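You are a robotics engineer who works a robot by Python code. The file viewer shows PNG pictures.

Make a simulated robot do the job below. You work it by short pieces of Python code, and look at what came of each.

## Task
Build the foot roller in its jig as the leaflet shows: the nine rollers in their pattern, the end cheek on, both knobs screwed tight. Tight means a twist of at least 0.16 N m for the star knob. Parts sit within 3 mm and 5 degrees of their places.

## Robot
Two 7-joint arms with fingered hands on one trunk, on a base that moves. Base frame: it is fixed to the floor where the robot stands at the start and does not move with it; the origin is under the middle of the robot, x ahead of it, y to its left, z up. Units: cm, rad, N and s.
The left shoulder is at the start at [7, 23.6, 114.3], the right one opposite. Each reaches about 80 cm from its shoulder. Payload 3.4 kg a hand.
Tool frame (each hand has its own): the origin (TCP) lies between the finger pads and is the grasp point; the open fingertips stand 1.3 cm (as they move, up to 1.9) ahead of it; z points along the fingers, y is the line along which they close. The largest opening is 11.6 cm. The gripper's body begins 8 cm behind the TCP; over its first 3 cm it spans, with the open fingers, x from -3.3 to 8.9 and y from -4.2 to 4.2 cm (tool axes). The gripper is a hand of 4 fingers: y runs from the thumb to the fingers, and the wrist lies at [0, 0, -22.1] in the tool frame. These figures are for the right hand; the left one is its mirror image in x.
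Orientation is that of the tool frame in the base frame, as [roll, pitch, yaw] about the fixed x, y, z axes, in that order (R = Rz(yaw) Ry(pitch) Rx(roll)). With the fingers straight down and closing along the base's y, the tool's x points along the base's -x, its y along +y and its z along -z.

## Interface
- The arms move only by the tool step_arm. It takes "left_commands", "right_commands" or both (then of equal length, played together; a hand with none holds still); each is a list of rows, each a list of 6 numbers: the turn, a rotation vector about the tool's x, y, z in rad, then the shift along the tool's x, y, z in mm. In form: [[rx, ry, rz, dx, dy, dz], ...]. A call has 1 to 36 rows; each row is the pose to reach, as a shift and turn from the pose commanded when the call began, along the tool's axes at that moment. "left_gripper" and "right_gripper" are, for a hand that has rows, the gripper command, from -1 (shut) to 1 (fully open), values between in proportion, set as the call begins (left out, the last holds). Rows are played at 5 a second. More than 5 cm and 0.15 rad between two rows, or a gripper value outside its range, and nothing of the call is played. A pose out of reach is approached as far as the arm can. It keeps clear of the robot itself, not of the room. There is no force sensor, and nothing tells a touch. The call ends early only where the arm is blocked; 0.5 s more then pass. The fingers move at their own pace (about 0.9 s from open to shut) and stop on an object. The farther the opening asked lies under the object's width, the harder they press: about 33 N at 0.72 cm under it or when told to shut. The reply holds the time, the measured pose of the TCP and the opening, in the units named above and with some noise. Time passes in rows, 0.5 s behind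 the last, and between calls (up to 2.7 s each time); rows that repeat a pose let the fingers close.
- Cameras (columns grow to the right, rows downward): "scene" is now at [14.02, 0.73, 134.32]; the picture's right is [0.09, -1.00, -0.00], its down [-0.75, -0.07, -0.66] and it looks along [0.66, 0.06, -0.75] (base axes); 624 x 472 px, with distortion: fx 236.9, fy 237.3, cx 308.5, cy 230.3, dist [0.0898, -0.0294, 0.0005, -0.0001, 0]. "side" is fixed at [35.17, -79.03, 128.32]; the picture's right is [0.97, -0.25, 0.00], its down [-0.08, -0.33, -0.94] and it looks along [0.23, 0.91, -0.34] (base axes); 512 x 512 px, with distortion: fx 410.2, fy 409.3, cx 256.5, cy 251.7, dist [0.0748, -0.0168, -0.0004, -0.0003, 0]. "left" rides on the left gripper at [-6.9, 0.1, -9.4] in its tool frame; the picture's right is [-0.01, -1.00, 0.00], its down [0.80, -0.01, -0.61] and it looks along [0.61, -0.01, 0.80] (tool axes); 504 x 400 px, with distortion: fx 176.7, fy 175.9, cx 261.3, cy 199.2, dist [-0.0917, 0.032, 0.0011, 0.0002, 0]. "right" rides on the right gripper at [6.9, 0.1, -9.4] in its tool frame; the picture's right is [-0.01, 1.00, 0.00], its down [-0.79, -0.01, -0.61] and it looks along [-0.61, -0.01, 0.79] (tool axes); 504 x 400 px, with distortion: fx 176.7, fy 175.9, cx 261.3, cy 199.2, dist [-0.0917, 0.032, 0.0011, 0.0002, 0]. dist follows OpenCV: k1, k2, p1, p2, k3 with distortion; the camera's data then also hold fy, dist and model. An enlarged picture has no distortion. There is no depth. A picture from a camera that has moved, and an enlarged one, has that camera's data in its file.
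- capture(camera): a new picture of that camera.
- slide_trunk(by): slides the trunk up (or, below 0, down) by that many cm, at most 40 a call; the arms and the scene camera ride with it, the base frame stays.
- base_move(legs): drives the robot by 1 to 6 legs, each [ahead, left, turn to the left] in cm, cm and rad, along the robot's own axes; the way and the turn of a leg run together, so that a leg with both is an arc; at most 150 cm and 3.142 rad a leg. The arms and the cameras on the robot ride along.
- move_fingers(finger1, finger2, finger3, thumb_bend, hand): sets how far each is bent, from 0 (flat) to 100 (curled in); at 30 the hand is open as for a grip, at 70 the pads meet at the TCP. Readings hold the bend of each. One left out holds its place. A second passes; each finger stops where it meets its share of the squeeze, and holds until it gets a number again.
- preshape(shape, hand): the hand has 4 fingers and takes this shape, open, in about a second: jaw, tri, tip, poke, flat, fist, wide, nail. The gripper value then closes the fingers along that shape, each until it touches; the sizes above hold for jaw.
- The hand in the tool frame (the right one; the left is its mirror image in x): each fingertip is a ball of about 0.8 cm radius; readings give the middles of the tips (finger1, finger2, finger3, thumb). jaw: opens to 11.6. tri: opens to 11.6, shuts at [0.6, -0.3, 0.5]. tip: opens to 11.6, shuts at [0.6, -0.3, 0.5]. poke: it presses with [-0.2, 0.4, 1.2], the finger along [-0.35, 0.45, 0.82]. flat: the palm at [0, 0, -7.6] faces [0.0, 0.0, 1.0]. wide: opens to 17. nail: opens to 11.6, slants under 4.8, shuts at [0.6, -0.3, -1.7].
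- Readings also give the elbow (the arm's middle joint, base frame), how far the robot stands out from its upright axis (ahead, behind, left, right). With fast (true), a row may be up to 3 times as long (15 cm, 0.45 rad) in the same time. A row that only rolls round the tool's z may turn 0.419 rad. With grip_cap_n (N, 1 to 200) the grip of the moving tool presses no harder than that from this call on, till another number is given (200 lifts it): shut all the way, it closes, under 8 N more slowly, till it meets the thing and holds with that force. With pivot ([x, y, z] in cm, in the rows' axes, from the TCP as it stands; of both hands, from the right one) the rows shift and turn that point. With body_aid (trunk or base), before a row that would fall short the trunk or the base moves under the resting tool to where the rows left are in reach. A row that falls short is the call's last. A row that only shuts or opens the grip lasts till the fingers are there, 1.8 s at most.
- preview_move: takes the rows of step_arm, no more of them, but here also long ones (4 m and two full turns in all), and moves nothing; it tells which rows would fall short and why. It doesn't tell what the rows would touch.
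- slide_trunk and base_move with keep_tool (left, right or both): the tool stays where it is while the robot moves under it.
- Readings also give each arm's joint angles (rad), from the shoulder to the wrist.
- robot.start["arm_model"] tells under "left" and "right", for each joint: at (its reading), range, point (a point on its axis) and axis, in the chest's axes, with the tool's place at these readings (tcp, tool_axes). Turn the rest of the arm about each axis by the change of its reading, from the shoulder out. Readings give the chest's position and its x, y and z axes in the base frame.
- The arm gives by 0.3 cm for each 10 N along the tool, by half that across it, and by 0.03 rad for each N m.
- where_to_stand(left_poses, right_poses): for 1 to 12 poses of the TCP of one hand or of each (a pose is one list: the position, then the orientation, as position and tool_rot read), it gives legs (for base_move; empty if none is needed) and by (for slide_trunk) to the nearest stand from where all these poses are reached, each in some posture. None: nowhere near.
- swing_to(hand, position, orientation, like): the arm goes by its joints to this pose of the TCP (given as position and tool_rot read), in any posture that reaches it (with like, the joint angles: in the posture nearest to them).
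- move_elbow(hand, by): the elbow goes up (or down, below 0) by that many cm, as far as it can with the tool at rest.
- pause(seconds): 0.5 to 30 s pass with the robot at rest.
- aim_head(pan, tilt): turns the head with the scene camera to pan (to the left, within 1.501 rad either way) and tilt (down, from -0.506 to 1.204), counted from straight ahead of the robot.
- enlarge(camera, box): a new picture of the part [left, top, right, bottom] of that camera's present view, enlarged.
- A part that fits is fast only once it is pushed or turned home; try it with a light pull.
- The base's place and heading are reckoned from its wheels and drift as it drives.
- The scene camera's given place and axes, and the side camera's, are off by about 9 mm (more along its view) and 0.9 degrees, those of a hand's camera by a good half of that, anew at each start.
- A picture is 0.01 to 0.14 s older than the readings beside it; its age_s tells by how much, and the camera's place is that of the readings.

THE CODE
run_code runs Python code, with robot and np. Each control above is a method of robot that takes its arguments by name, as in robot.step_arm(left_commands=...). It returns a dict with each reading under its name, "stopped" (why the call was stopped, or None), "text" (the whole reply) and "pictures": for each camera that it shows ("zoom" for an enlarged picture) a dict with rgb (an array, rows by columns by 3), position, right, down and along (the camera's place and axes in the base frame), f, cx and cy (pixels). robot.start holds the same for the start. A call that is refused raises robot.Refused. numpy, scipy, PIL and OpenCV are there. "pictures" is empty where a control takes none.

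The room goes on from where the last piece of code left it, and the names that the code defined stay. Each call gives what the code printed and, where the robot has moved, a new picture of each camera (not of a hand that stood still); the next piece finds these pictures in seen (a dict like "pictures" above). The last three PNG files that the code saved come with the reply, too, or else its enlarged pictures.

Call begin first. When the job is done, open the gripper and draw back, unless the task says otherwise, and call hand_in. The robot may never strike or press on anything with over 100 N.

Request:
begin()

```text
The code runs in /workdir/runs/start0.
clock: 0.0
left_position: [39.91, 9.65, 108.3]
left_tool_rot: [3.141, 0.001, -3.142]
left_grip_width: 11.57
left_shape: jaw
left_bend: [30.0, 30.0, 30.0, 30.0]
left_fingertips: [[-1.89, 6.62, 0.54], [1.92, 6.59, 0.44], [1.94, -6.65, 0.42], [-1.86, -6.52, 0.55]]
left_joint angles: [1.632, 0.553, -1.122, 1.868, -1.368, 2.011, -0.201]
left_elbow: [31.82, 35.68, 116.98]
right_position: [37.14, -17.57, 97.9]
right_tool_rot: [-3.142, -0.002, 3.141]
right_grip_width: 11.6
right_shape: jaw
right_bend: [30.0, 30.0, 30.0, 30.0]
right_fingertips: [[1.97, 6.64, 0.48], [-1.86, 6.61, 0.57], [-1.91, -6.56, 0.53], [1.87, -6.51, 0.47]]
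right_joint angles: [1.117, 0.853, -0.883, 2.215, -1.618, 2.009, 2.819]
right_elbow: [25.63, -42.96, 107.14]
trunk travel left (down, up): [-65.0, 29.0]
robot x, y, heading: [0.18, -0.1, 0.002]
stands out: [49.5, 26.3, 42.7, 50.1]
chest position: [0.38, 0.04, 114.27]
chest axes: [[1.0, 0.0, -0.0027], [0.0, 1.0, 0.0004], [0.0027, -0.0004, 1.0]]
head pan, tilt: [0.089, 0.845]
at 0 s; pictures: scene, right, left, side
```

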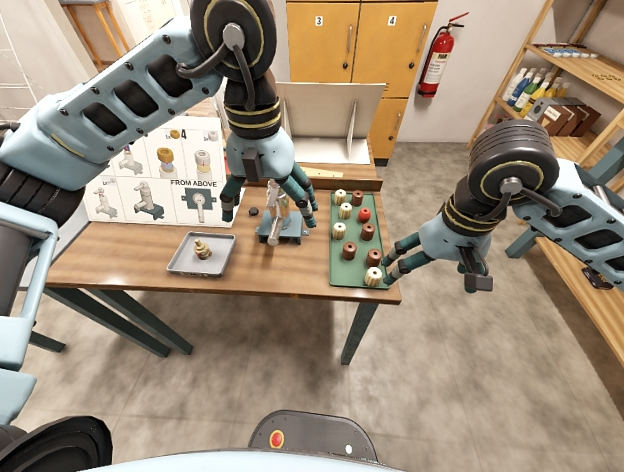

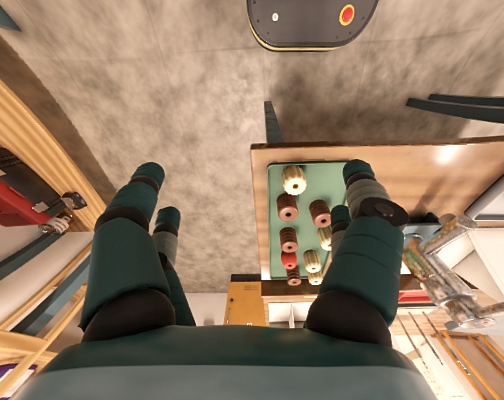

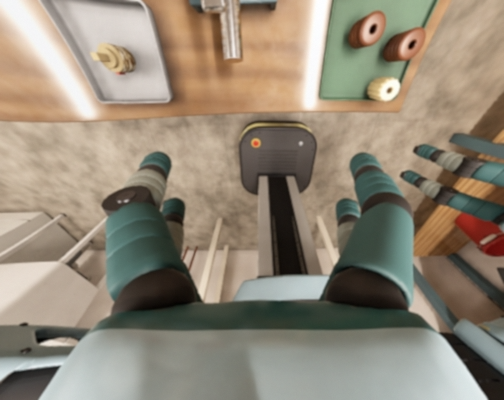

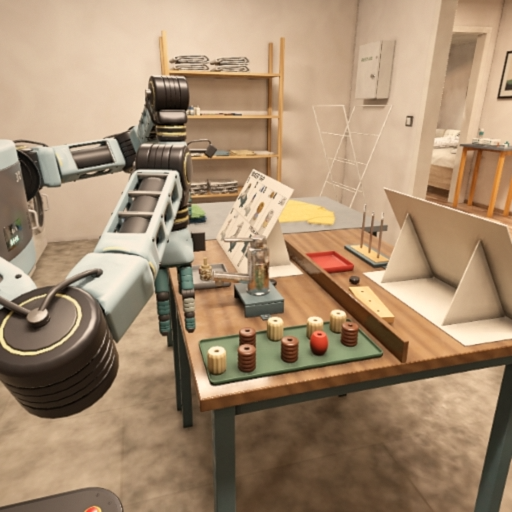

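```python
print(robot.start.keys())
print(robot.start['arm_model'])
r=robot.enlarge(camera='side', box=[300,170,512,380])
r=robot.enlarge(camera='side', box=[170,160,380,400])
r=robot.enlarge(camera='scene', box=[70,90,250,270])
```

```text
dict_keys(['stopped', 'text', 'clock', 'left_position', 'left_tool_rot', 'left_grip_width', 'left_shape', 'left_bend', 'left_fingertips', 'left_joint angles', 'left_elbow', 'right_position', 'right_tool_rot', 'right_grip_width', 'right_shape', 'right_bend', 'right_fingertips', 'right_joint angles', 'right_elbow', 'trunk travel left (down, up)', 'robot x, y, heading', 'stands out', 'chest position', 'chest axes', 'head pan, tilt', 'pictures', 'arm_model'])
{'left': {'at': [1.63153, 0.55327, -1.1226, 1.86715, -1.36921, 2.01044, -0.20071], 'range': [[-1.15192, 2.96706], [-0.40143, 2.56563], [-2.56563, 2.56563], [0.03491, 2.51327], [-2.86234, 2.86234], [-2.00713, 2.00713], [-3.00197, 3.00197]], 'point': [[6.69, 16.96, 0.02], [6.69, 23.65, 0.02], [13.66, 27.96, 0.46], [31.19, 35.82, 2.82], [35.62, 28.01, 7.5], [39.29, 9.71, 16.31], [39.32, 9.71, 10.81]], 'axis': [[0.0, -1.0, 0.0004], [-0.0634, 0.0003, 0.998], [-0.8491, -0.5254, -0.0538], [0.2844, -0.3691, -0.8848], [-0.1777, 0.8866, -0.427], [0.98, 0.1991, 0.0056], [-0.0058, 0.0003, 1.0]], 'slides': [False, False, False, False, False, False, False], 'tcp': [39.42, 9.7, -5.83], 'tool_axes': [[-1.0, 0.0002, -0.0058], [0.0002, 1.0, -0.0003], [0.0058, -0.0003, -1.0]]}, 'right': {'at': [1.11701, 0.85329, -0.88279, 2.21447, -1.61809, 2.00975, 2.81871], 'range': [[-1.15192, 2.96706], [-0.40143, 2.56563], [-2.56563, 2.56563], [0.03491, 2.51327], [-2.86234, 2.86234], [-2.00713, 2.00713], [-3.00197, 3.00197]], 'point': [[6.69, -16.88, 0.03], [6.69, -23.57, 0.04], [11.55, -29.75, -2.31], [25.17, -42.72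, -6.89], [30.68, -35.24, -2.86], [36.57, -17.52, 5.93], [36.59, -17.52, 0.43]], 'axis': [[0.0, -1.0, 0.0004], [-0.4359, -0.0003, -0.9], [0.5918, -0.7535, -0.2864], [-0.0938, -0.4172, 0.904], [0.2853, 0.8586, 0.4259], [-0.9483, 0.3172, -0.0042], [0.0043, -0.0004, -1.0]], 'slides': [False, False, False, False, False, False, False], 'tcp': [36.66, -17.52, -16.21], 'tool_axes': [[-1.0, 0.0, -0.0043], [0.0, 1.0, -0.0004], [0.0043, -0.0004, -1.0]]}}
at 0 s; pictures: 002_zoom.png, 003_zoom.png, 004_zoom.png
```

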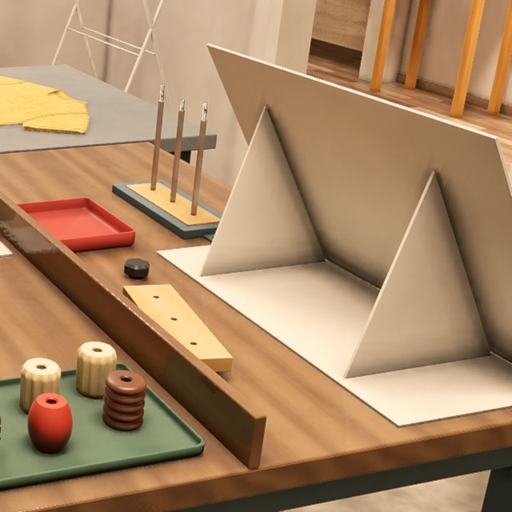

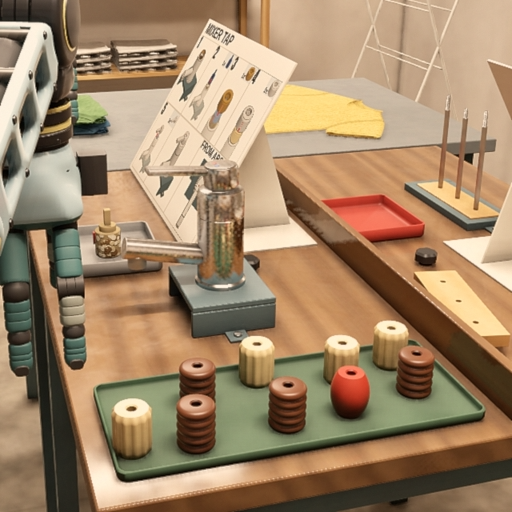

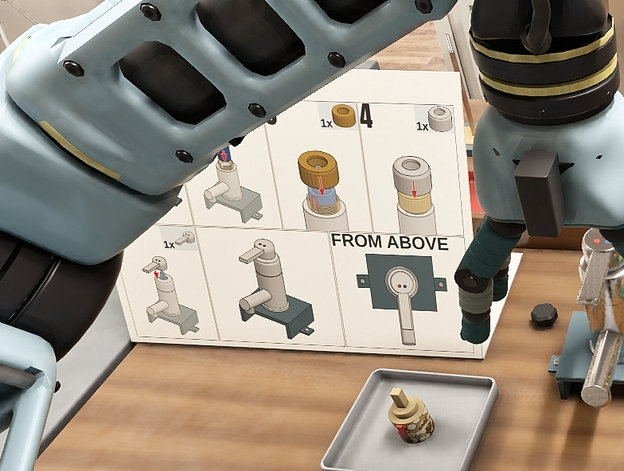

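```python
from PIL import Image
import cv2
def save(p,name): Image.fromarray(np.asarray(p['rgb']).astype(np.uint8)).save(name)
ims=[]
for pan,tilt in [(-1.2,0.6),(-0.5,0.5),(0.6,0.5),(1.4,0.6)]:
    r=robot.aim_head(pan=pan,tilt=tilt)
    print(r['pictures'].keys())
    p=r['pictures'].get('scene') or robot.capture(camera='scene')['pictures']['scene']
    ims.append(np.asarray(p['rgb']))
    print({k:v for k,v in p.items() if k!='rgb'})
Image.fromarray(np.vstack([np.hstack(ims[:2]),np.hstack(ims[2:])]).astype(np.uint8)).save('pan.png')
r=robot.aim_head(pan=0,tilt=0.6)
```

```text
dict_keys([])
{'position': array([  8.95,  -9.28, 136.62]), 'right': array([-0.932 , -0.3623,  0.0023]), 'down': array([-0.2065,  0.5257, -0.8252]), 'along': array([ 0.2978, -0.7696, -0.5648]), 'f': 236.9, 'cx': 308.5, 'cy': 230.3, 'fy': 237.3, 'dist': array([ 0.0898, -0.0294,  0.0005, -0.0001,  0.    ]), 'model': 'radial', 'age_s': 0.071}
dict_keys([])
{'position': array([ 14.33,  -4.97, 137.62]), 'right': array([-0.4811, -0.8767,  0.001 ]), 'down': array([-0.4214,  0.2303, -0.8772]), 'along': array([ 0.7688, -0.4224, -0.4802]), 'f': 236.9, 'cx': 308.5, 'cy': 230.3, 'fy': 237.3, 'dist': array([ 0.0898, -0.0294,  0.0005, -0.0001,  0.    ]), 'model': 'radial', 'age_s': 0.072}
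dict_keys([])
{'position': array([ 13.8 ,   5.73, 137.63]), 'right': array([ 0.5651, -0.825 , -0.0018]), 'down': array([-0.3967, -0.2698, -0.8774]), 'along': array([ 0.7234,  0.4965, -0.4797]), 'f': 236.9, 'cx': 308.5, 'cy': 230.3, 'fy': 237.3, 'dist': array([ 0.0898, -0.0294,  0.0005, -0.0001,  0.    ]), 'model': 'radial', 'age_s': 0.098}
dict_keys([])
{'position': array([  7.05,   9.71, 136.64]), 'right': array([ 0.9854, -0.1702, -0.0027]), 'down': array([-0.0981, -0.5552, -0.8259]), 'along': array([ 0.1391,  0.8141, -0.5638]), 'f': 236.9, 'cx': 308.5, 'cy': 230.3, 'fy': 237.3, 'dist': array([ 0.0898, -0.0294,  0.0005, -0.0001,  0.    ]), 'model': 'radial', 'age_s': 0.092}
at 9 s; pictures: scene, side, pan.png
```

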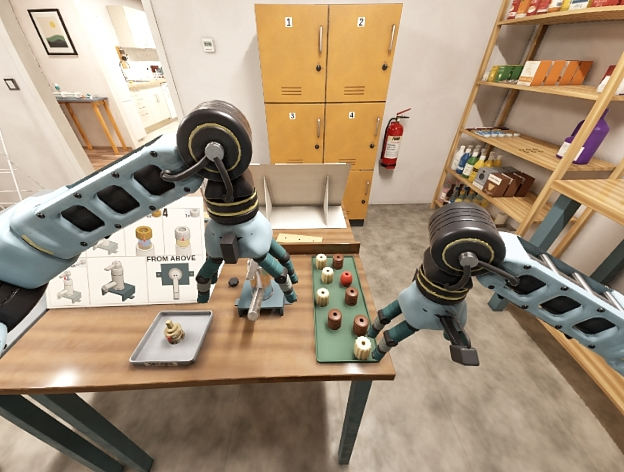

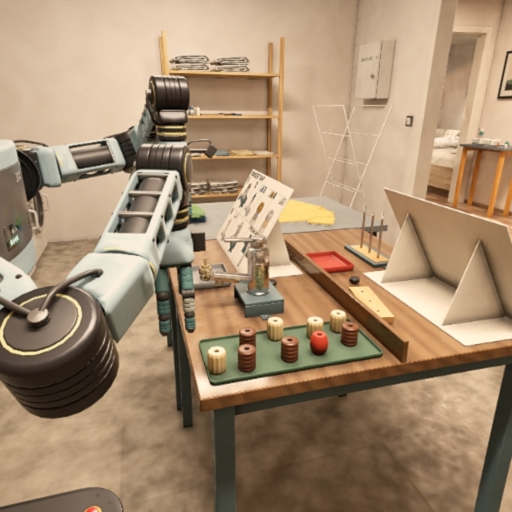

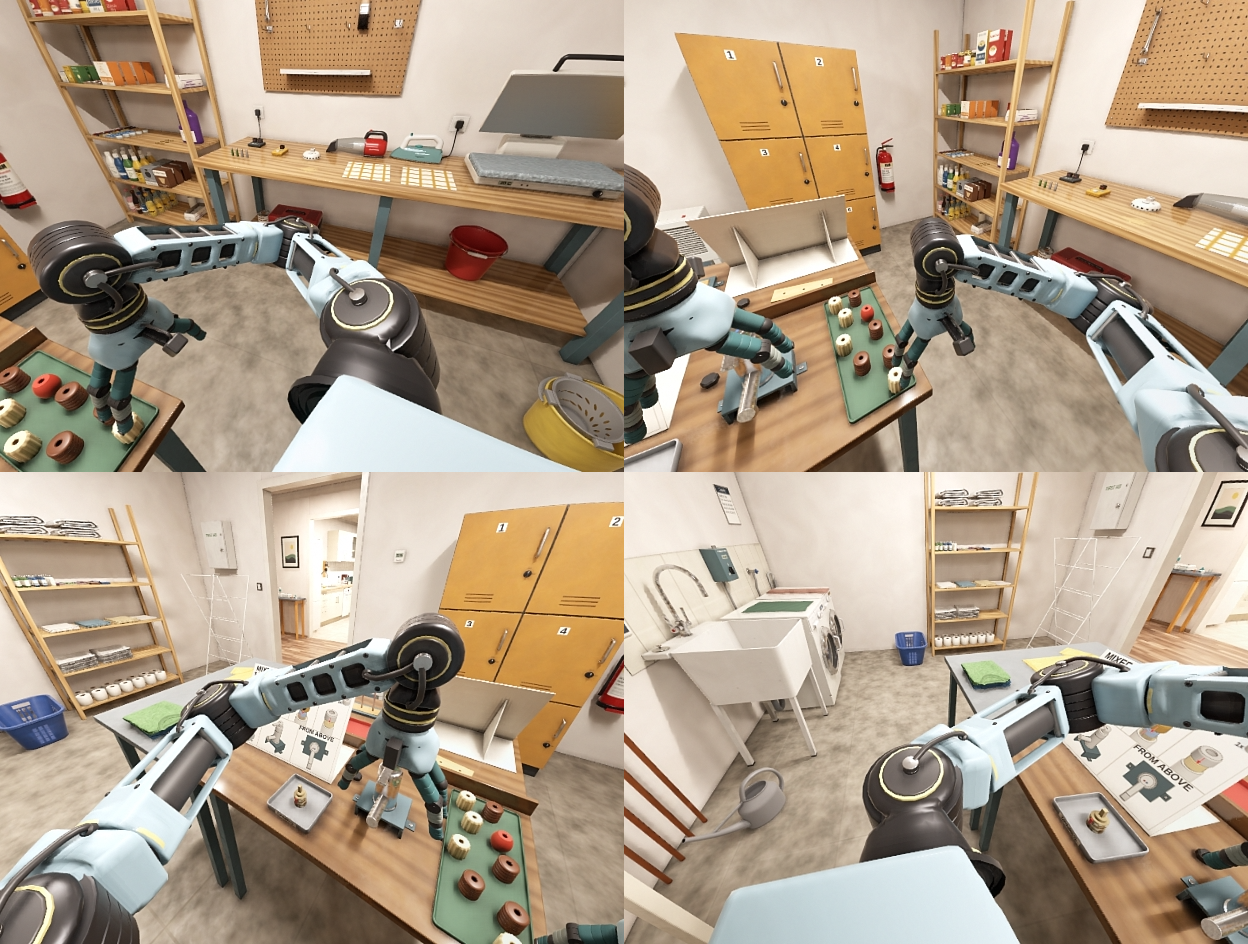

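```python
from scipy.spatial.transform import Rotation as Rot
np.set_printoptions(precision=2,suppress=True,linewidth=150)
def Kof(p): return np.array([[p['f'],0,p['cx']],[0,p.get('fy',p['f']) or p['f'],p['cy']],[0,0,1.]])
def dof(p):
    d=p.get('dist'); return np.zeros(5) if d is None else np.array(d,float)
def Rof(p): return np.array([p['right'],p['down'],p['along']],float).T
def ray(p,u,v):
    n=cv2.undistortPointsIter(np.array([[[u,v]]],float),Kof(p),dof(p),None,None,(cv2.TERM_CRITERIA_COUNT|cv2.TERM_CRITERIA_EPS,100,1e-9))[0,0]
    d=Rof(p)@np.array([n[0],n[1],1.]); return np.array(p['position'],float),d/np.linalg.norm(d)
def onz(p,u,v,z):
    o,d=ray(p,u,v); return o+d*(z-o[2])/d[2]
def proj(p,X):
    X=np.atleast_2d(np.array(X,float)); c=(X-np.array(p['position']))@Rof(p)
    uv,_=cv2.projectPoints(c,np.zeros(3),np.zeros(3),Kof(p),dof(p)); return uv[:,0,:].squeeze()
def tri(*obs):
    A=np.zeros((3,3));b=np.zeros(3);rs=[]
    for p,u,v in obs:
        o,d=ray(p,u,v); M=np.eye(3)-np.outer(d,d); A+=M;b+=M@o; rs.append((o,M))
    X=np.linalg.solve(A,b); return X,[round(float(np.linalg.norm(M@(X-o))),2) for o,M in rs]
S0=robot.start['pictures']['scene']; D0=robot.start['pictures']['side']
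print('near right corner',tri((S0,401,298),(D0,201,402)))
print('roller near top',tri((S0,373,271),(D0,217,349)))
print('red top',tri((S0,365,211),(D0,319,333)))
print('divider end top',tri((S0,382,180),(D0,408,342)))
Z=76
for n,(u,v) in dict(nr=(201,402),jig1=(363,248),jig2=(371,253),jig3=(379,258),knob=(354,281),cheek=(372,303),redtray=(329,262),leafbase1=(465,346),leafbase2=(364,273),farleft=(360,229)).items():
    print(n,onz(D0,u,v,Z))
```

```text
near right corner (array([ 41.31, -19.23,  79.76]), [0.93, 0.93])
roller near top (array([ 45.14, -11.92,  85.  ]), [0.63, 0.63])
red top (array([ 65.87, -11.38,  85.02]), [0.46, 0.46])
divider end top (array([ 81.68, -18.  ,  84.71]), [0.51, 0.51])
nr [ 40.84 -15.3   76.  ]
jig1 [112.45  56.65  76.  ]
jig2 [112.55  50.73  76.  ]
jig3 [112.65  45.21  76.  ]
knob [94.38 28.56 76.  ]
cheek [92.14 13.44 76.  ]
redtray [93.6 45.9 76. ]
leafbase1 [101.59 -10.94  76.  ]
leafbase2 [100.59  33.73  76.  ]
farleft [123.67  80.49  76.  ]
at 9 s; pictures: none, as the robot has not moved
```

```python
Z=80
for n,(u,v) in dict(nr=(201,402),jig1=(363,248),jig2=(371,253),jig3=(379,258),knob=(354,281),cheek=(372,303),redtray=(329,262),leafbase1=(465,346),leafbase2=(364,273),farleft=(360,229),right_edge=(510,351)).items():
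    print(n,onz(D0,u,v,Z))
P=seen['scene']
for n,(u,v,z) in dict(locker_r=(366,222,0),wall=(400,205,0),shelf=(431,208,0),tableFR=(347,213,80),tableNR=(394,377,80),tableNL=(0,392,80)).items():
    print(n,onz(P,u,v,z))
r=robot.aim_head(pan=-1.2,tilt=0.6); P1=robot.capture(camera='scene')['pictures']['scene']
for n,(u,v,z) in dict(benchleg=(573,360,0),shelfleg=(128,222,0),basket=(525,440,15),benchtopL=(197,160,90),benchtopR=(620,225,90)).items():
    print(n,onz(P1,u,v,z))
r=robot.aim_head(pan=-0.6,tilt=0.7); P2=robot.capture(camera='scene')['pictures']['scene']
save(P2,'a.png')
```

```text
nr [ 40.41 -20.17  80.  ]
jig1 [106.54  46.28  80.  ]
jig2 [106.64  40.81  80.  ]
jig3 [106.72  35.71  80.  ]
knob [89.85 20.33 80.  ]
cheek [87.78  6.37 80.  ]
redtray [89.13 36.35 80.  ]
leafbase1 [ 96.51 -16.14  80.  ]
leafbase2 [95.59 25.11 80.  ]
farleft [116.9  68.3  80. ]
right_edge [104.01 -19.74  80.  ]
locker_r [229.91 -61.43   0.  ]
wall [ 267.29 -108.72    0.  ]
shelf [ 259.6  -141.14    0.  ]
tableFR [112.11 -18.18  80.  ]
tableNR [ 41.34 -18.67  80.  ]
tableNL [39.27 63.32 80.  ]
benchleg [ -99.66 -131.41    0.  ]
shelfleg [ 259.56 -141.79    0.  ]
basket [-56.51 -72.33  15.  ]
benchtopL [ 121.09 -117.06   90.  ]
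benchtopR [ -63.5  -114.44   90.  ]
at 12 s; pictures: scene, side, a.png
```

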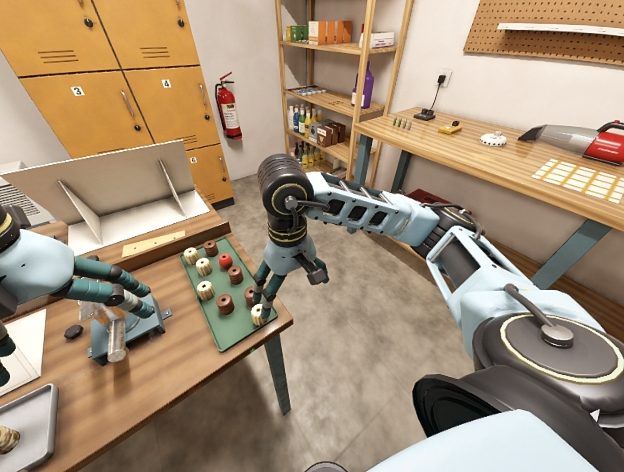

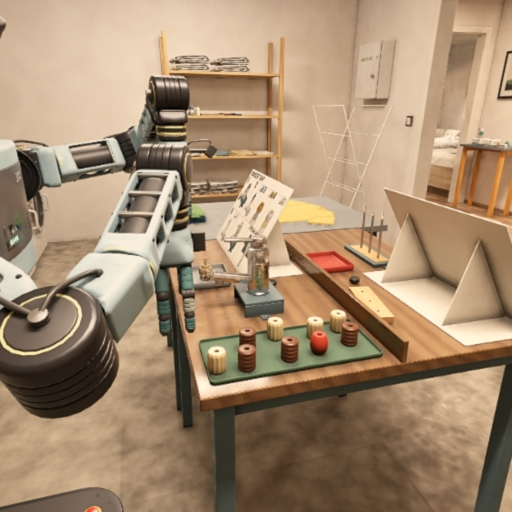

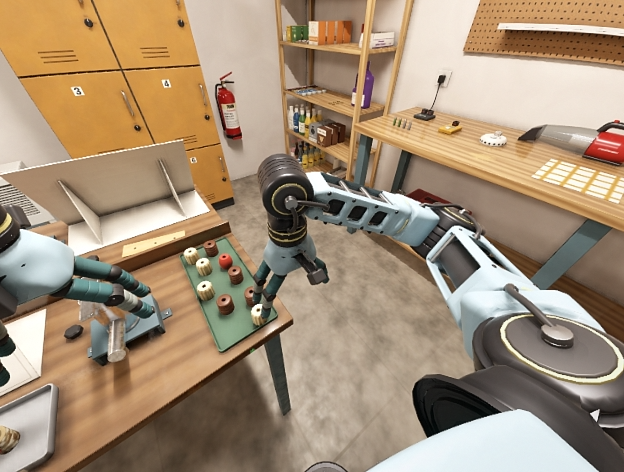

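```python
import time
L0=robot.start['pictures']['left']; R0=robot.start['pictures']['right']
print('estop',tri((S0,277,439),(L0,256,143),(R0,347,14)))
for z in (20,25,30):
  print(z,[onz(L0,u,v,z) for u,v in [(278,122),(240,160),(317,160),(278,196)]])
r=robot.aim_head(pan=0.0,tilt=0.8)
r=robot.enlarge(camera='side', box=[335,255,420,340])
r=robot.enlarge(camera='side', box=[340,195,425,280])
r=robot.enlarge(camera='scene', box=[200,180,290,250])
```

```text
estop (array([15.14, 11.56, 26.91]), [0.81, 0.94, 0.83])
20 [array([23.85,  0.87, 20.  ]), array([ 1.67, 22.27, 20.  ]), array([  2.28, -24.  ,  20.  ]), array([-25.  ,  -2.19,  20.  ])]
25 [array([25.03,  1.33, 25.  ]), array([ 3.98, 21.63, 25.  ]), array([  4.57, -22.27,  25.  ]), array([-21.32,  -1.58,  25.  ])]
30 [array([26.21,  1.78, 30.  ]), array([ 6.3 , 20.99, 30.  ]), array([  6.85, -20.55,  30.  ]), array([-17.64,  -0.97,  30.  ])]
at 13 s; pictures: scene, side, 021_zoom.png, 022_zoom.png, 023_zoom.png
```

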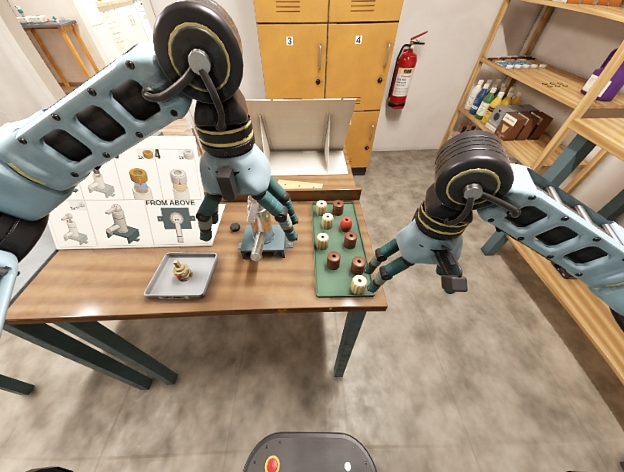

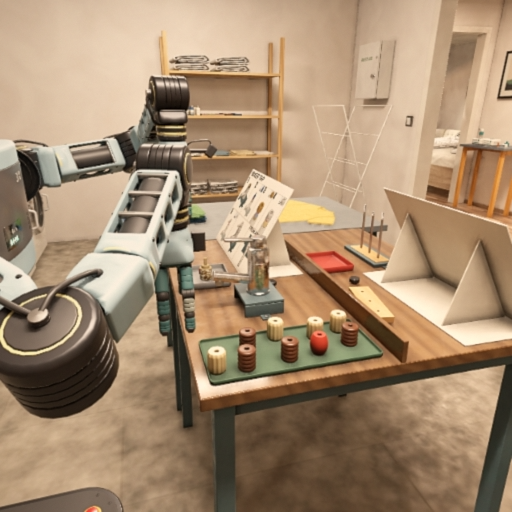

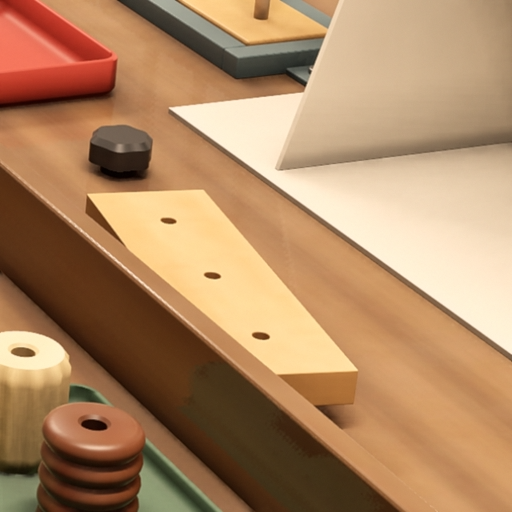

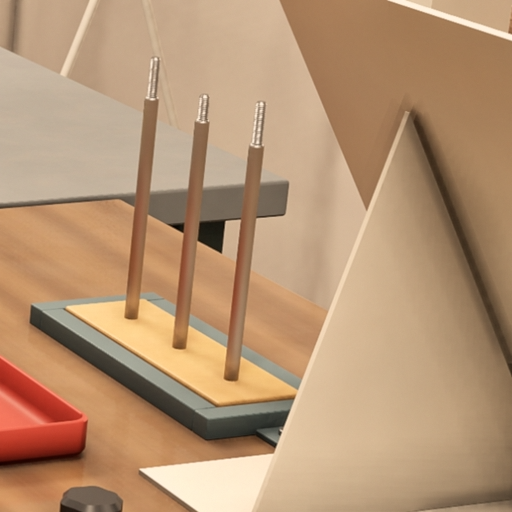

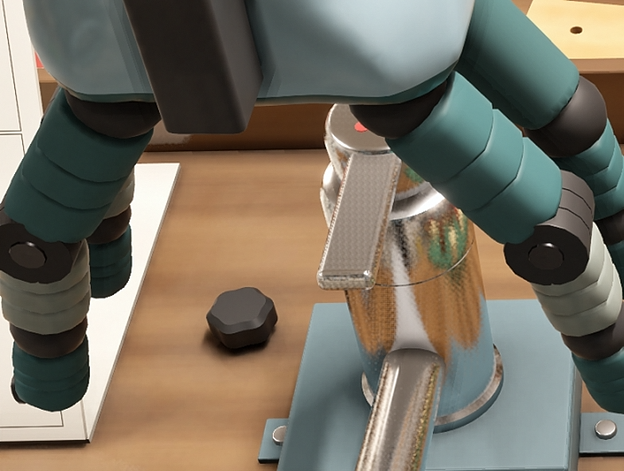

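```python
st=dict(robot.start)
def upd(r):
    for k,v in r.items():
        if k not in('pictures','text'): st[k]=v
    if r.get('stopped'): print('STOPPED:',r['stopped'], '|', r['text'][:400])
    return r
def pose(h): return np.array(st[h+'_position'],float), Rot.from_euler('xyz',st[h+'_tool_rot']).as_matrix()
def Rdown(yaw): return Rot.from_euler('xyz',[np.pi,0,yaw]).as_matrix()
def rows_to(p0,R0,p1,R1,step=2.0,rstep=0.12,nmin=1):
    d=R0.T@(np.array(p1,float)-p0); rv=Rot.from_matrix(R0.T@R1).as_rotvec()
    n=int(max(nmin,np.ceil(np.linalg.norm(d)/step),np.ceil(np.linalg.norm(rv)/rstep)))
    return [list(map(float,np.r_[rv*(i/n),d*10*(i/n)])) for i in range(1,n+1)]
def go(h,p=None,R=None,step=2.0,rstep=0.12,grip=None,**kw):
    p0,R0=pose(h)
    if p is None: p=p0
    if R is None: R=R0
    rows=rows_to(p0,R0,p,R,step,rstep)
    if len(rows)>36:
        k=int(np.ceil(len(rows)/36)); f=1.0/k
        rv=Rot.from_matrix(R0.T@R).as_rotvec()
        r=go(h,p0+(np.array(p)-p0)*f,R0@Rot.from_rotvec(rv*f).as_matrix(),step*1.05,rstep*1.05,grip,**kw)
        if r.get('stopped'): return r
        return go(h,p,R,step*1.05,rstep*1.05,None,**kw)
    a={h+'_commands':rows}
    if grip is not None: a[h+'_gripper']=grip
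    return upd(robot.step_arm(**a,**kw))
def show():
    for k in ['clock','left_position','left_tool_rot','left_grip_width','left_joint angles','left_elbow','right_position','right_tool_rot','right_grip_width','right_joint angles','right_elbow','robot x, y, heading','stands out','chest position','trunk travel left (down, up)']:
        print(k,st[k])
r=upd(robot.slide_trunk(by=15))
r=go('right',[37,-14,123],step=3)
r=go('left',[37,14,123],step=3)
print(r['text'])
r=upd(robot.move_elbow(hand='right',by=-10))
r=upd(robot.move_elbow(hand='left',by=-10))
show()
```

```text
clock: 19.0
left_position: [36.75, 14.23, 123.3]
left_tool_rot: [3.141, 0.001, -3.142]
left_grip_width: 11.57
left_shape: jaw
left_bend: [30.0, 30.0, 30.0, 30.0]
left_fingertips: [[-1.89, 6.62, 0.54], [1.92, 6.59, 0.44], [1.94, -6.65, 0.42], [-1.86, -6.52, 0.55]]
left_joint angles: [1.745, 0.798, -1.236, 2.068, -1.232, 1.906, -0.222]
left_elbow: [27.4, 41.55, 134.36]
right_position: [36.93, -13.85, 123.13]
right_tool_rot: [-3.142, -0.002, 3.141]
right_grip_width: 11.6
right_shape: jaw
right_bend: [30.0, 30.0, 30.0, 30.0]
right_fingertips: [[1.97, 6.64, 0.48], [-1.86, 6.61, 0.57], [-1.91, -6.56, 0.53], [1.87, -6.51, 0.47]]
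right_joint angles: [1.585, 0.731, -1.065, 2.058, -1.302, 2.016, 2.962]
right_elbow: [29.18, -40.24, 131.74]
left joints allow a turn about the tool's z of: [2.793, -3.316]
trunk travel left (down, up): [-80.6, 13.4]
robot x, y, heading: [0.18, -0.1, 0.002]
stands out: [46.3, 26.3, 48.2, 47.2]
chest position: [0.43, -0.02, 129.97]
chest axes: [[1.0, 0.0, -0.0026], [0.0, 1.0, 0.0], [0.0026, 0.0, 1.0]]
head pan, tilt: [0.0, 0.801]
clock 20.3
left_position [36.78, 14.24, 123.3]
left_tool_rot [-3.14, 0.001, -3.142]
left_grip_width 11.57
left_joint angles [1.623, 0.756, -1.093, 2.063, -1.276, 1.998, -0.19]
left_elbow [28.53, 40.43, 131.96]
right_position [36.98, -13.86, 123.12]
right_tool_rot [-3.142, -0.002, 3.141]
right_grip_width 11.6
right_joint angles [1.592, 0.728, -1.061, 2.051, -1.297, 2.021, 2.962]
right_elbow [29.0, -39.83, 131.21]
robot x, y, heading [0.18, -0.1, 0.002]
stands out [46.4, 26.3, 47.6, 47.1]
chest position [0.33, 0.01, 129.59]
trunk travel left (down, up) [-80.6, 13.4]
at 20 s; pictures: scene, right, left, side
```

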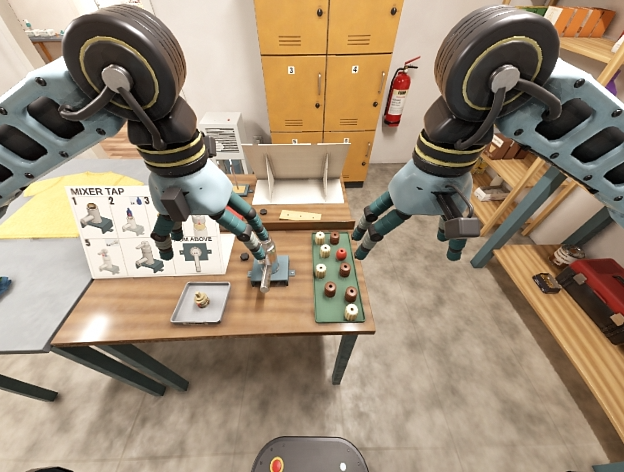

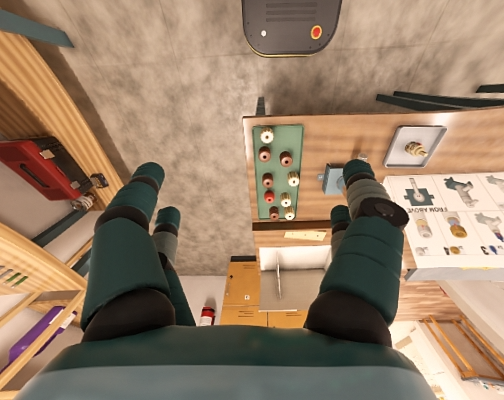

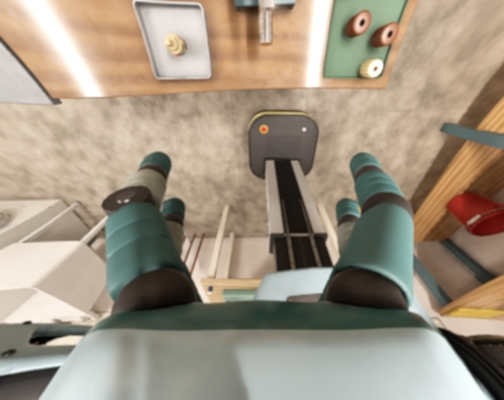

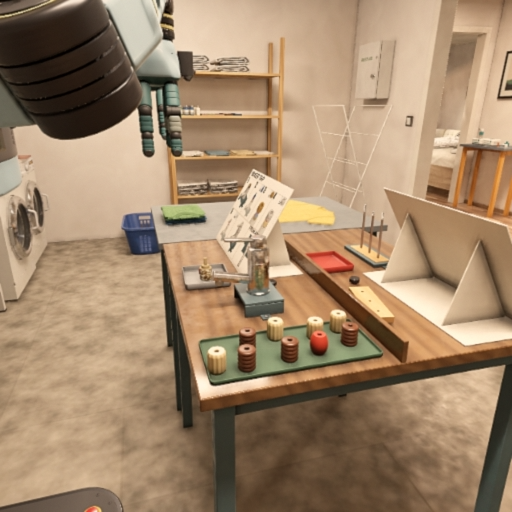

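```python
P=seen['scene']
for n,(u,v,z) in dict(benchleg=(474,266,0),tableleg=(336,384,0),locker=(362,187,0),shelfleg=(407,167,0),white=(250,183,0)).items():
    print(n,onz(P,u,v,z))
print('bench top corner',tri((P1,197,160),(P2,354,124)))
r=upd(robot.base_move(legs=[[0,-62,0]]))
show()
r=upd(robot.aim_head(pan=0,tilt=0.7))
```

```text
benchleg [ 122.12 -123.28    0.  ]
tableleg [ 45.84 -14.62   0.  ]
locker [222.45 -56.65   0.  ]
shelfleg [ 260.24 -113.73    0.  ]
white [229.61  62.95   0.  ]
bench top corner (array([ 256.01, -246.17,   34.86]), [0.91, 0.91])
clock 24.2
left_position [36.59, -47.47, 123.25]
left_tool_rot [-3.142, 0.001, -3.139]
left_grip_width 11.57
left_joint angles [1.625, 0.756, -1.093, 2.063, -1.276, 1.998, -0.19]
left_elbow [28.45, -21.54, 131.95]
right_position [36.98, -75.46, 123.2]
right_tool_rot [3.141, -0.004, -3.138]
right_grip_width 11.6
right_joint angles [1.592, 0.728, -1.061, 2.053, -1.297, 2.021, 2.962]
right_elbow [29.27, -101.99, 131.45]
robot x, y, heading [0.17, -61.97, 0.002]
stands out [46.3, 26.3, 47.8, 46.9]
chest position [0.38, -61.83, 129.63]
trunk travel left (down, up) [-80.3, 13.7]
at 25 s; pictures: scene, right, left, side
```

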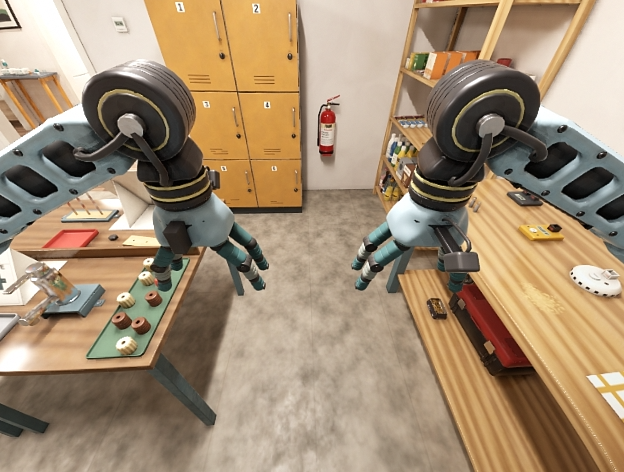

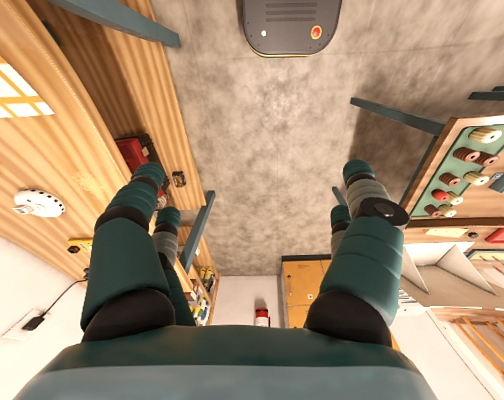

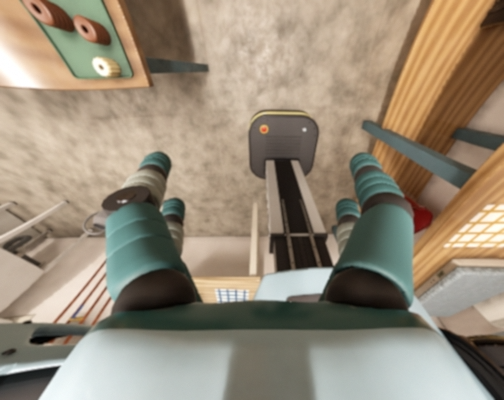

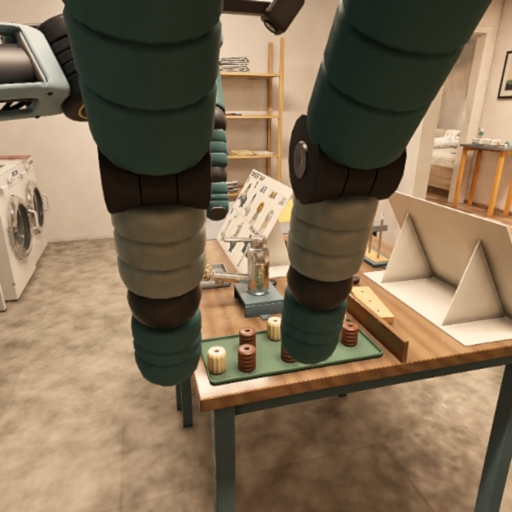

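```python
P=seen['scene']
for n,(u,v,z) in dict(benchleg=(394,292,0),tableleg=(213,424,0),tableleg2=(241,295,0),locker=(302,212,0),shelfleg=(375,190,0)).items():
    print(n,onz(P,u,v,z))
r=upd(robot.base_move(legs=[[100,0,0]]))
r=upd(robot.aim_head(pan=-0.6,tilt=0.5)); P3=robot.capture(camera='scene')['pictures']['scene']; save(P3,'a.png')
r=upd(robot.aim_head(pan=1.2,tilt=0.7))
show()
```

```text
benchleg [ 121.93 -125.24    0.  ]
tableleg [ 46.43 -15.1    0.  ]
tableleg2 [118.86 -11.84   0.  ]
locker [223.03 -54.33   0.  ]
shelfleg [ 268.32 -142.13    0.  ]
clock 35.4
left_position [136.57, -47.02, 123.27]
left_tool_rot [-3.14, 0.001, -3.129]
left_grip_width 11.57
left_joint angles [1.625, 0.756, -1.093, 2.063, -1.276, 1.998, -0.19]
left_elbow [128.08, -20.79, 132.02]
right_position [137.18, -75.17, 123.17]
right_tool_rot [-3.141, -0.003, -3.129]
right_grip_width 11.6
right_joint angles [1.592, 0.728, -1.061, 2.053, -1.297, 2.021, 2.962]
right_elbow [129.51, -101.14, 131.51]
robot x, y, heading [99.87, -61.48, 0.012]
stands out [46.3, 26.3, 47.6, 47.1]
chest position [100.37, -61.72, 129.72]
trunk travel left (down, up) [-80.3, 13.7]
at 35 s; pictures: scene, right, left, side, a.png
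```

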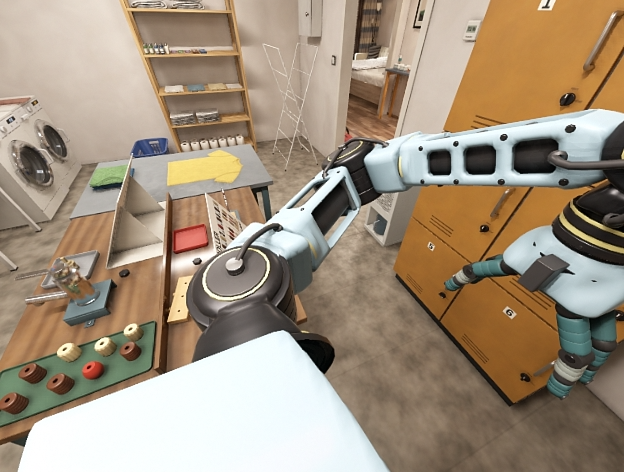

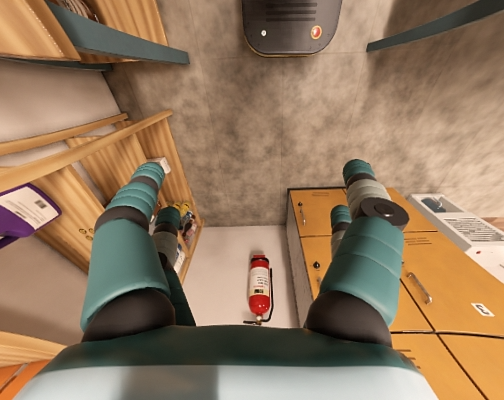

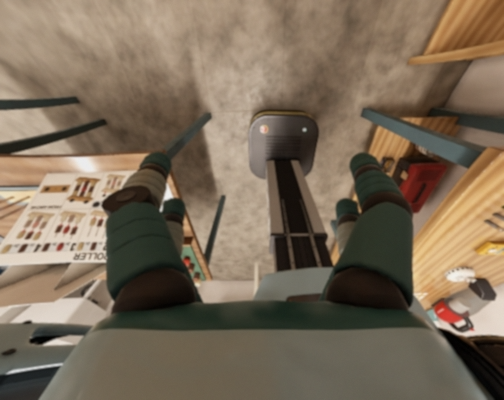

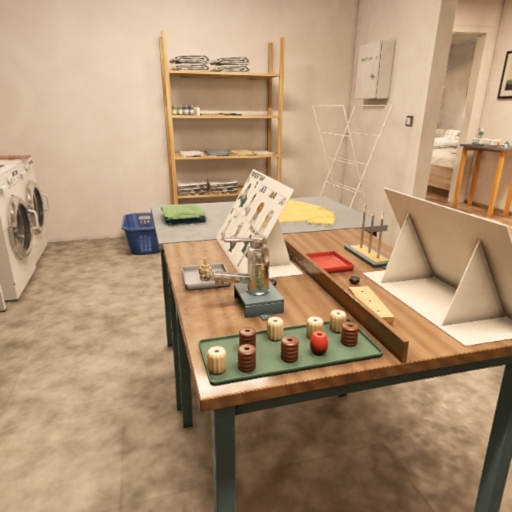

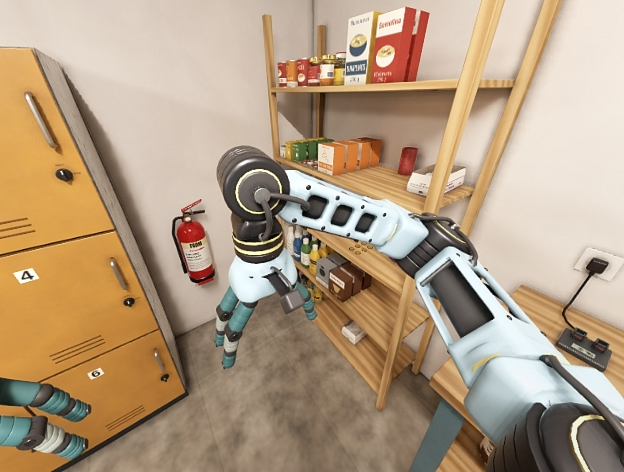

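```python
def base_to(x,y,th=None,**kw):
    x0,y0,t0=st['robot x, y, heading']
    if th is None: th=t0
    dth=(th-t0+np.pi)%(2*np.pi)-np.pi
    d=np.array([x-x0,y-y0]); c,s=np.cos(t0),np.sin(t0)
    loc=np.array([c*d[0]+s*d[1],-s*d[0]+c*d[1]])
    if abs(dth)>1e-4:
        a=dth; M=np.array([[np.sin(a),-(1-np.cos(a))],[1-np.cos(a),np.sin(a)]])/a
        loc=np.linalg.solve(M,loc)
    return upd(robot.base_move(legs=[[float(loc[0]),float(loc[1]),float(dth)]],**kw))
r=upd(robot.base_move(legs=[[0,0,3.125]])); print(st['robot x, y, heading'])
r=base_to(165,-62,np.pi); print(st['robot x, y, heading'])
r=upd(robot.aim_head(pan=0,tilt=0.8))
```

```text
[99.94, -61.86, 3.072]
[165.38, -61.74, -3.141]
at 49 s; pictures: scene, right, left, side
```

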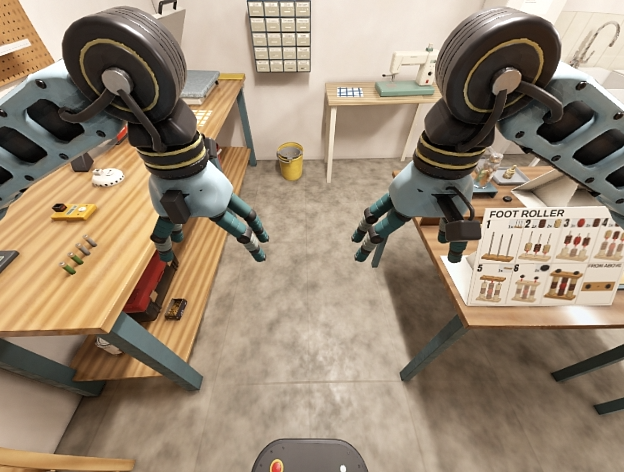

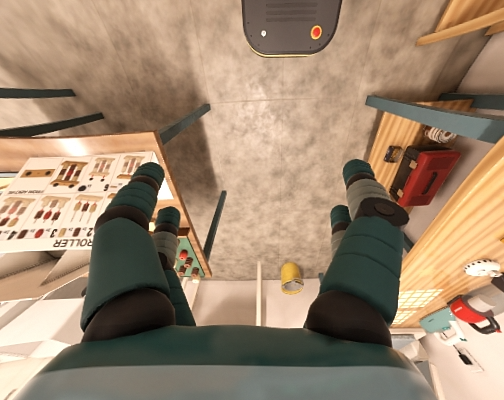

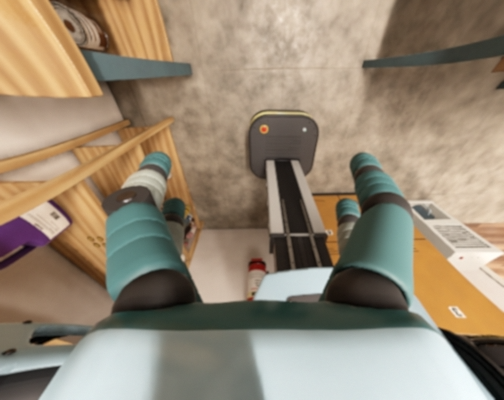

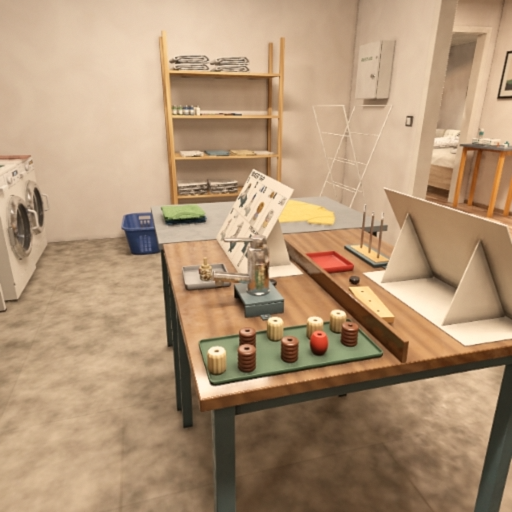

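```python
P=seen['scene']
print(onz(P,469,327,80),onz(P,620,325,80),onz(P,404,380,0))
r=base_to(165,4,np.pi); print(st['robot x, y, heading'])
```

```text
[121.42 -15.68  80.  ] [119.99  26.56  80.  ] [116.49 -10.64   0.  ]
[164.87, 4.14, -3.139]
at 53 s; pictures: scene, right, left, side
```

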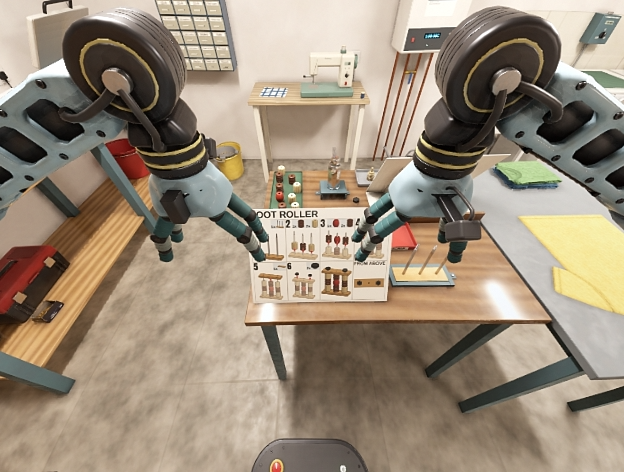

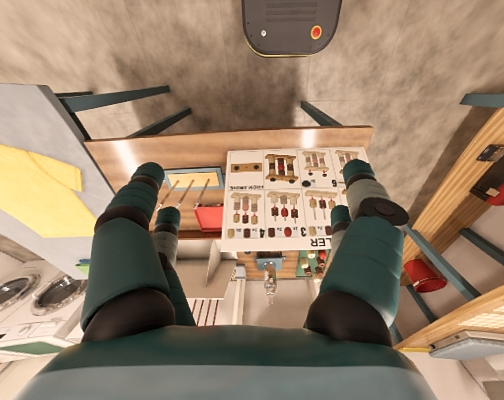

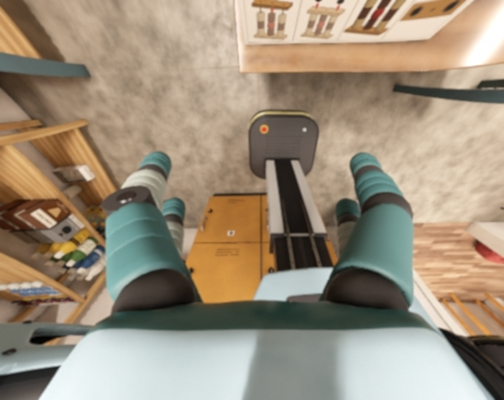

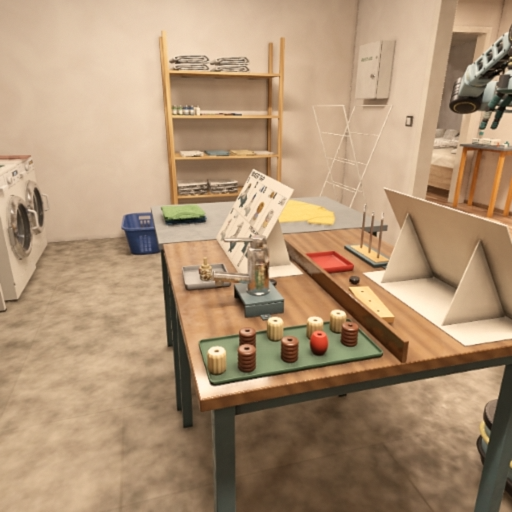

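```python
r=go('left',[128,-22,123],step=3); r=go('right',[128,30,123],step=3)
def zoom(cam,box): return robot.enlarge(camera=cam,box=[float(b) for b in box])['pictures']['zoom']
z=zoom('scene',[245,200,395,310]); save(z,'a.png')
z=zoom('scene',[280,212,390,266]); save(z,'b.png')
z=zoom('scene',[280,255,390,308]); save(z,'c.png')
```

```text
at 57 s; pictures: scene, right, left, side, a.png, b.png, c.png
```

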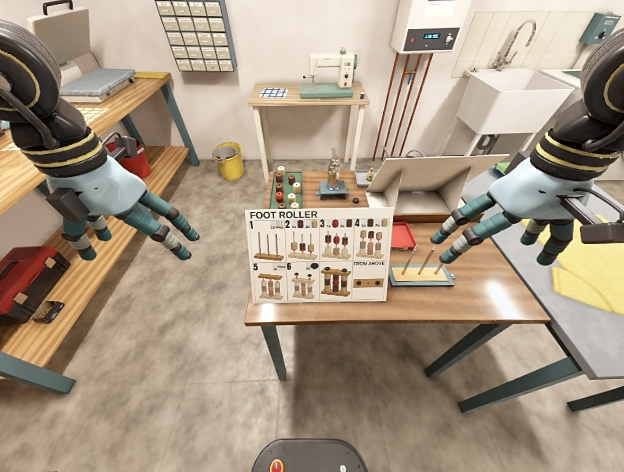

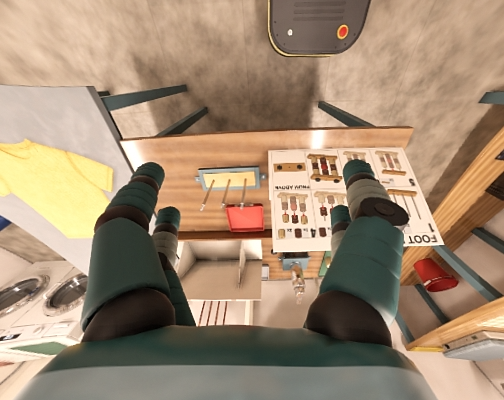

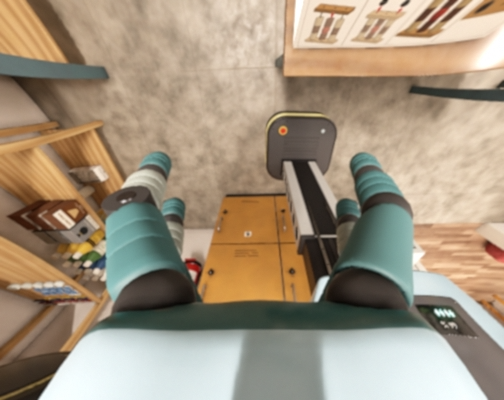

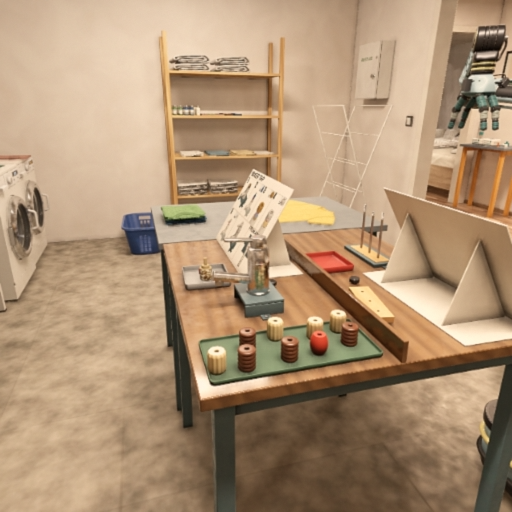

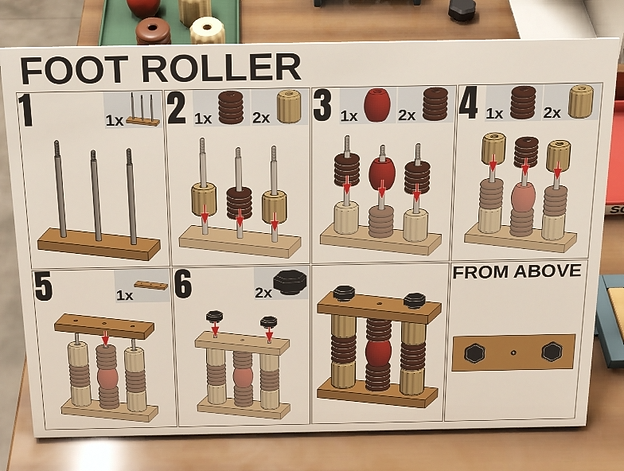

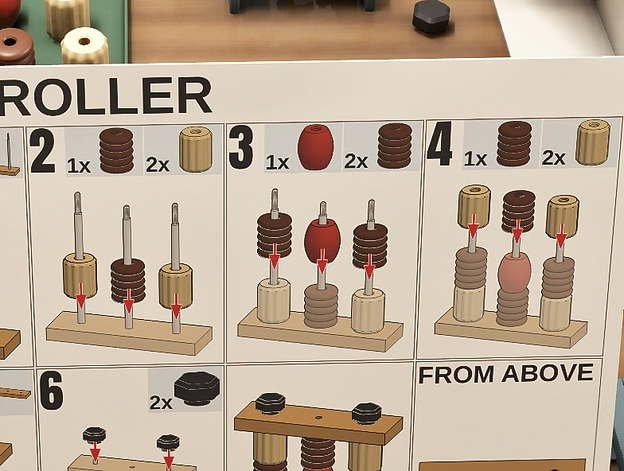

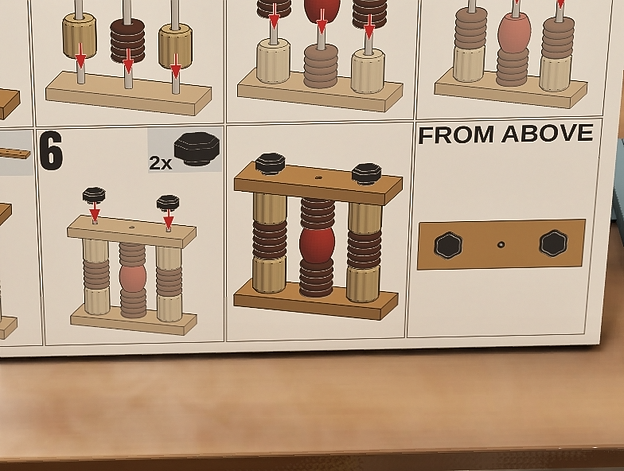

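```python
r=base_to(154,41,np.pi); print(st['robot x, y, heading'])
r=upd(robot.aim_head(pan=0,tilt=0.95))
z=zoom('scene',[250,170,370,290]); save(z,'a.png')
show()
```

```text
[154.33, 40.06, -3.137]
clock 60.9
left_position [117.17, 14.34, 123.02]
left_tool_rot [-3.141, 0.001, 0.002]
left_grip_width 11.57
left_joint angles [1.805, 1.169, -1.306, 2.098, -1.236, 1.93, -0.569]
left_elbow [134.89, -7.72, 133.57]
right_position [117.47, 66.2, 122.91]
right_tool_rot [3.14, -0.001, 0.003]
right_grip_width 11.6
right_joint angles [1.745, 1.194, -1.239, 2.108, -1.244, 1.955, 2.559]
right_elbow [135.0, 87.93, 132.73]
robot x, y, heading [154.33, 40.06, -3.137]
stands out [46.9, 26.3, 54.5, 55.0]
chest position [154.34, 39.86, 129.84]
trunk travel left (down, up) [-80.5, 13.5]
at 61 s; pictures: scene, right, left, side, a.png
```

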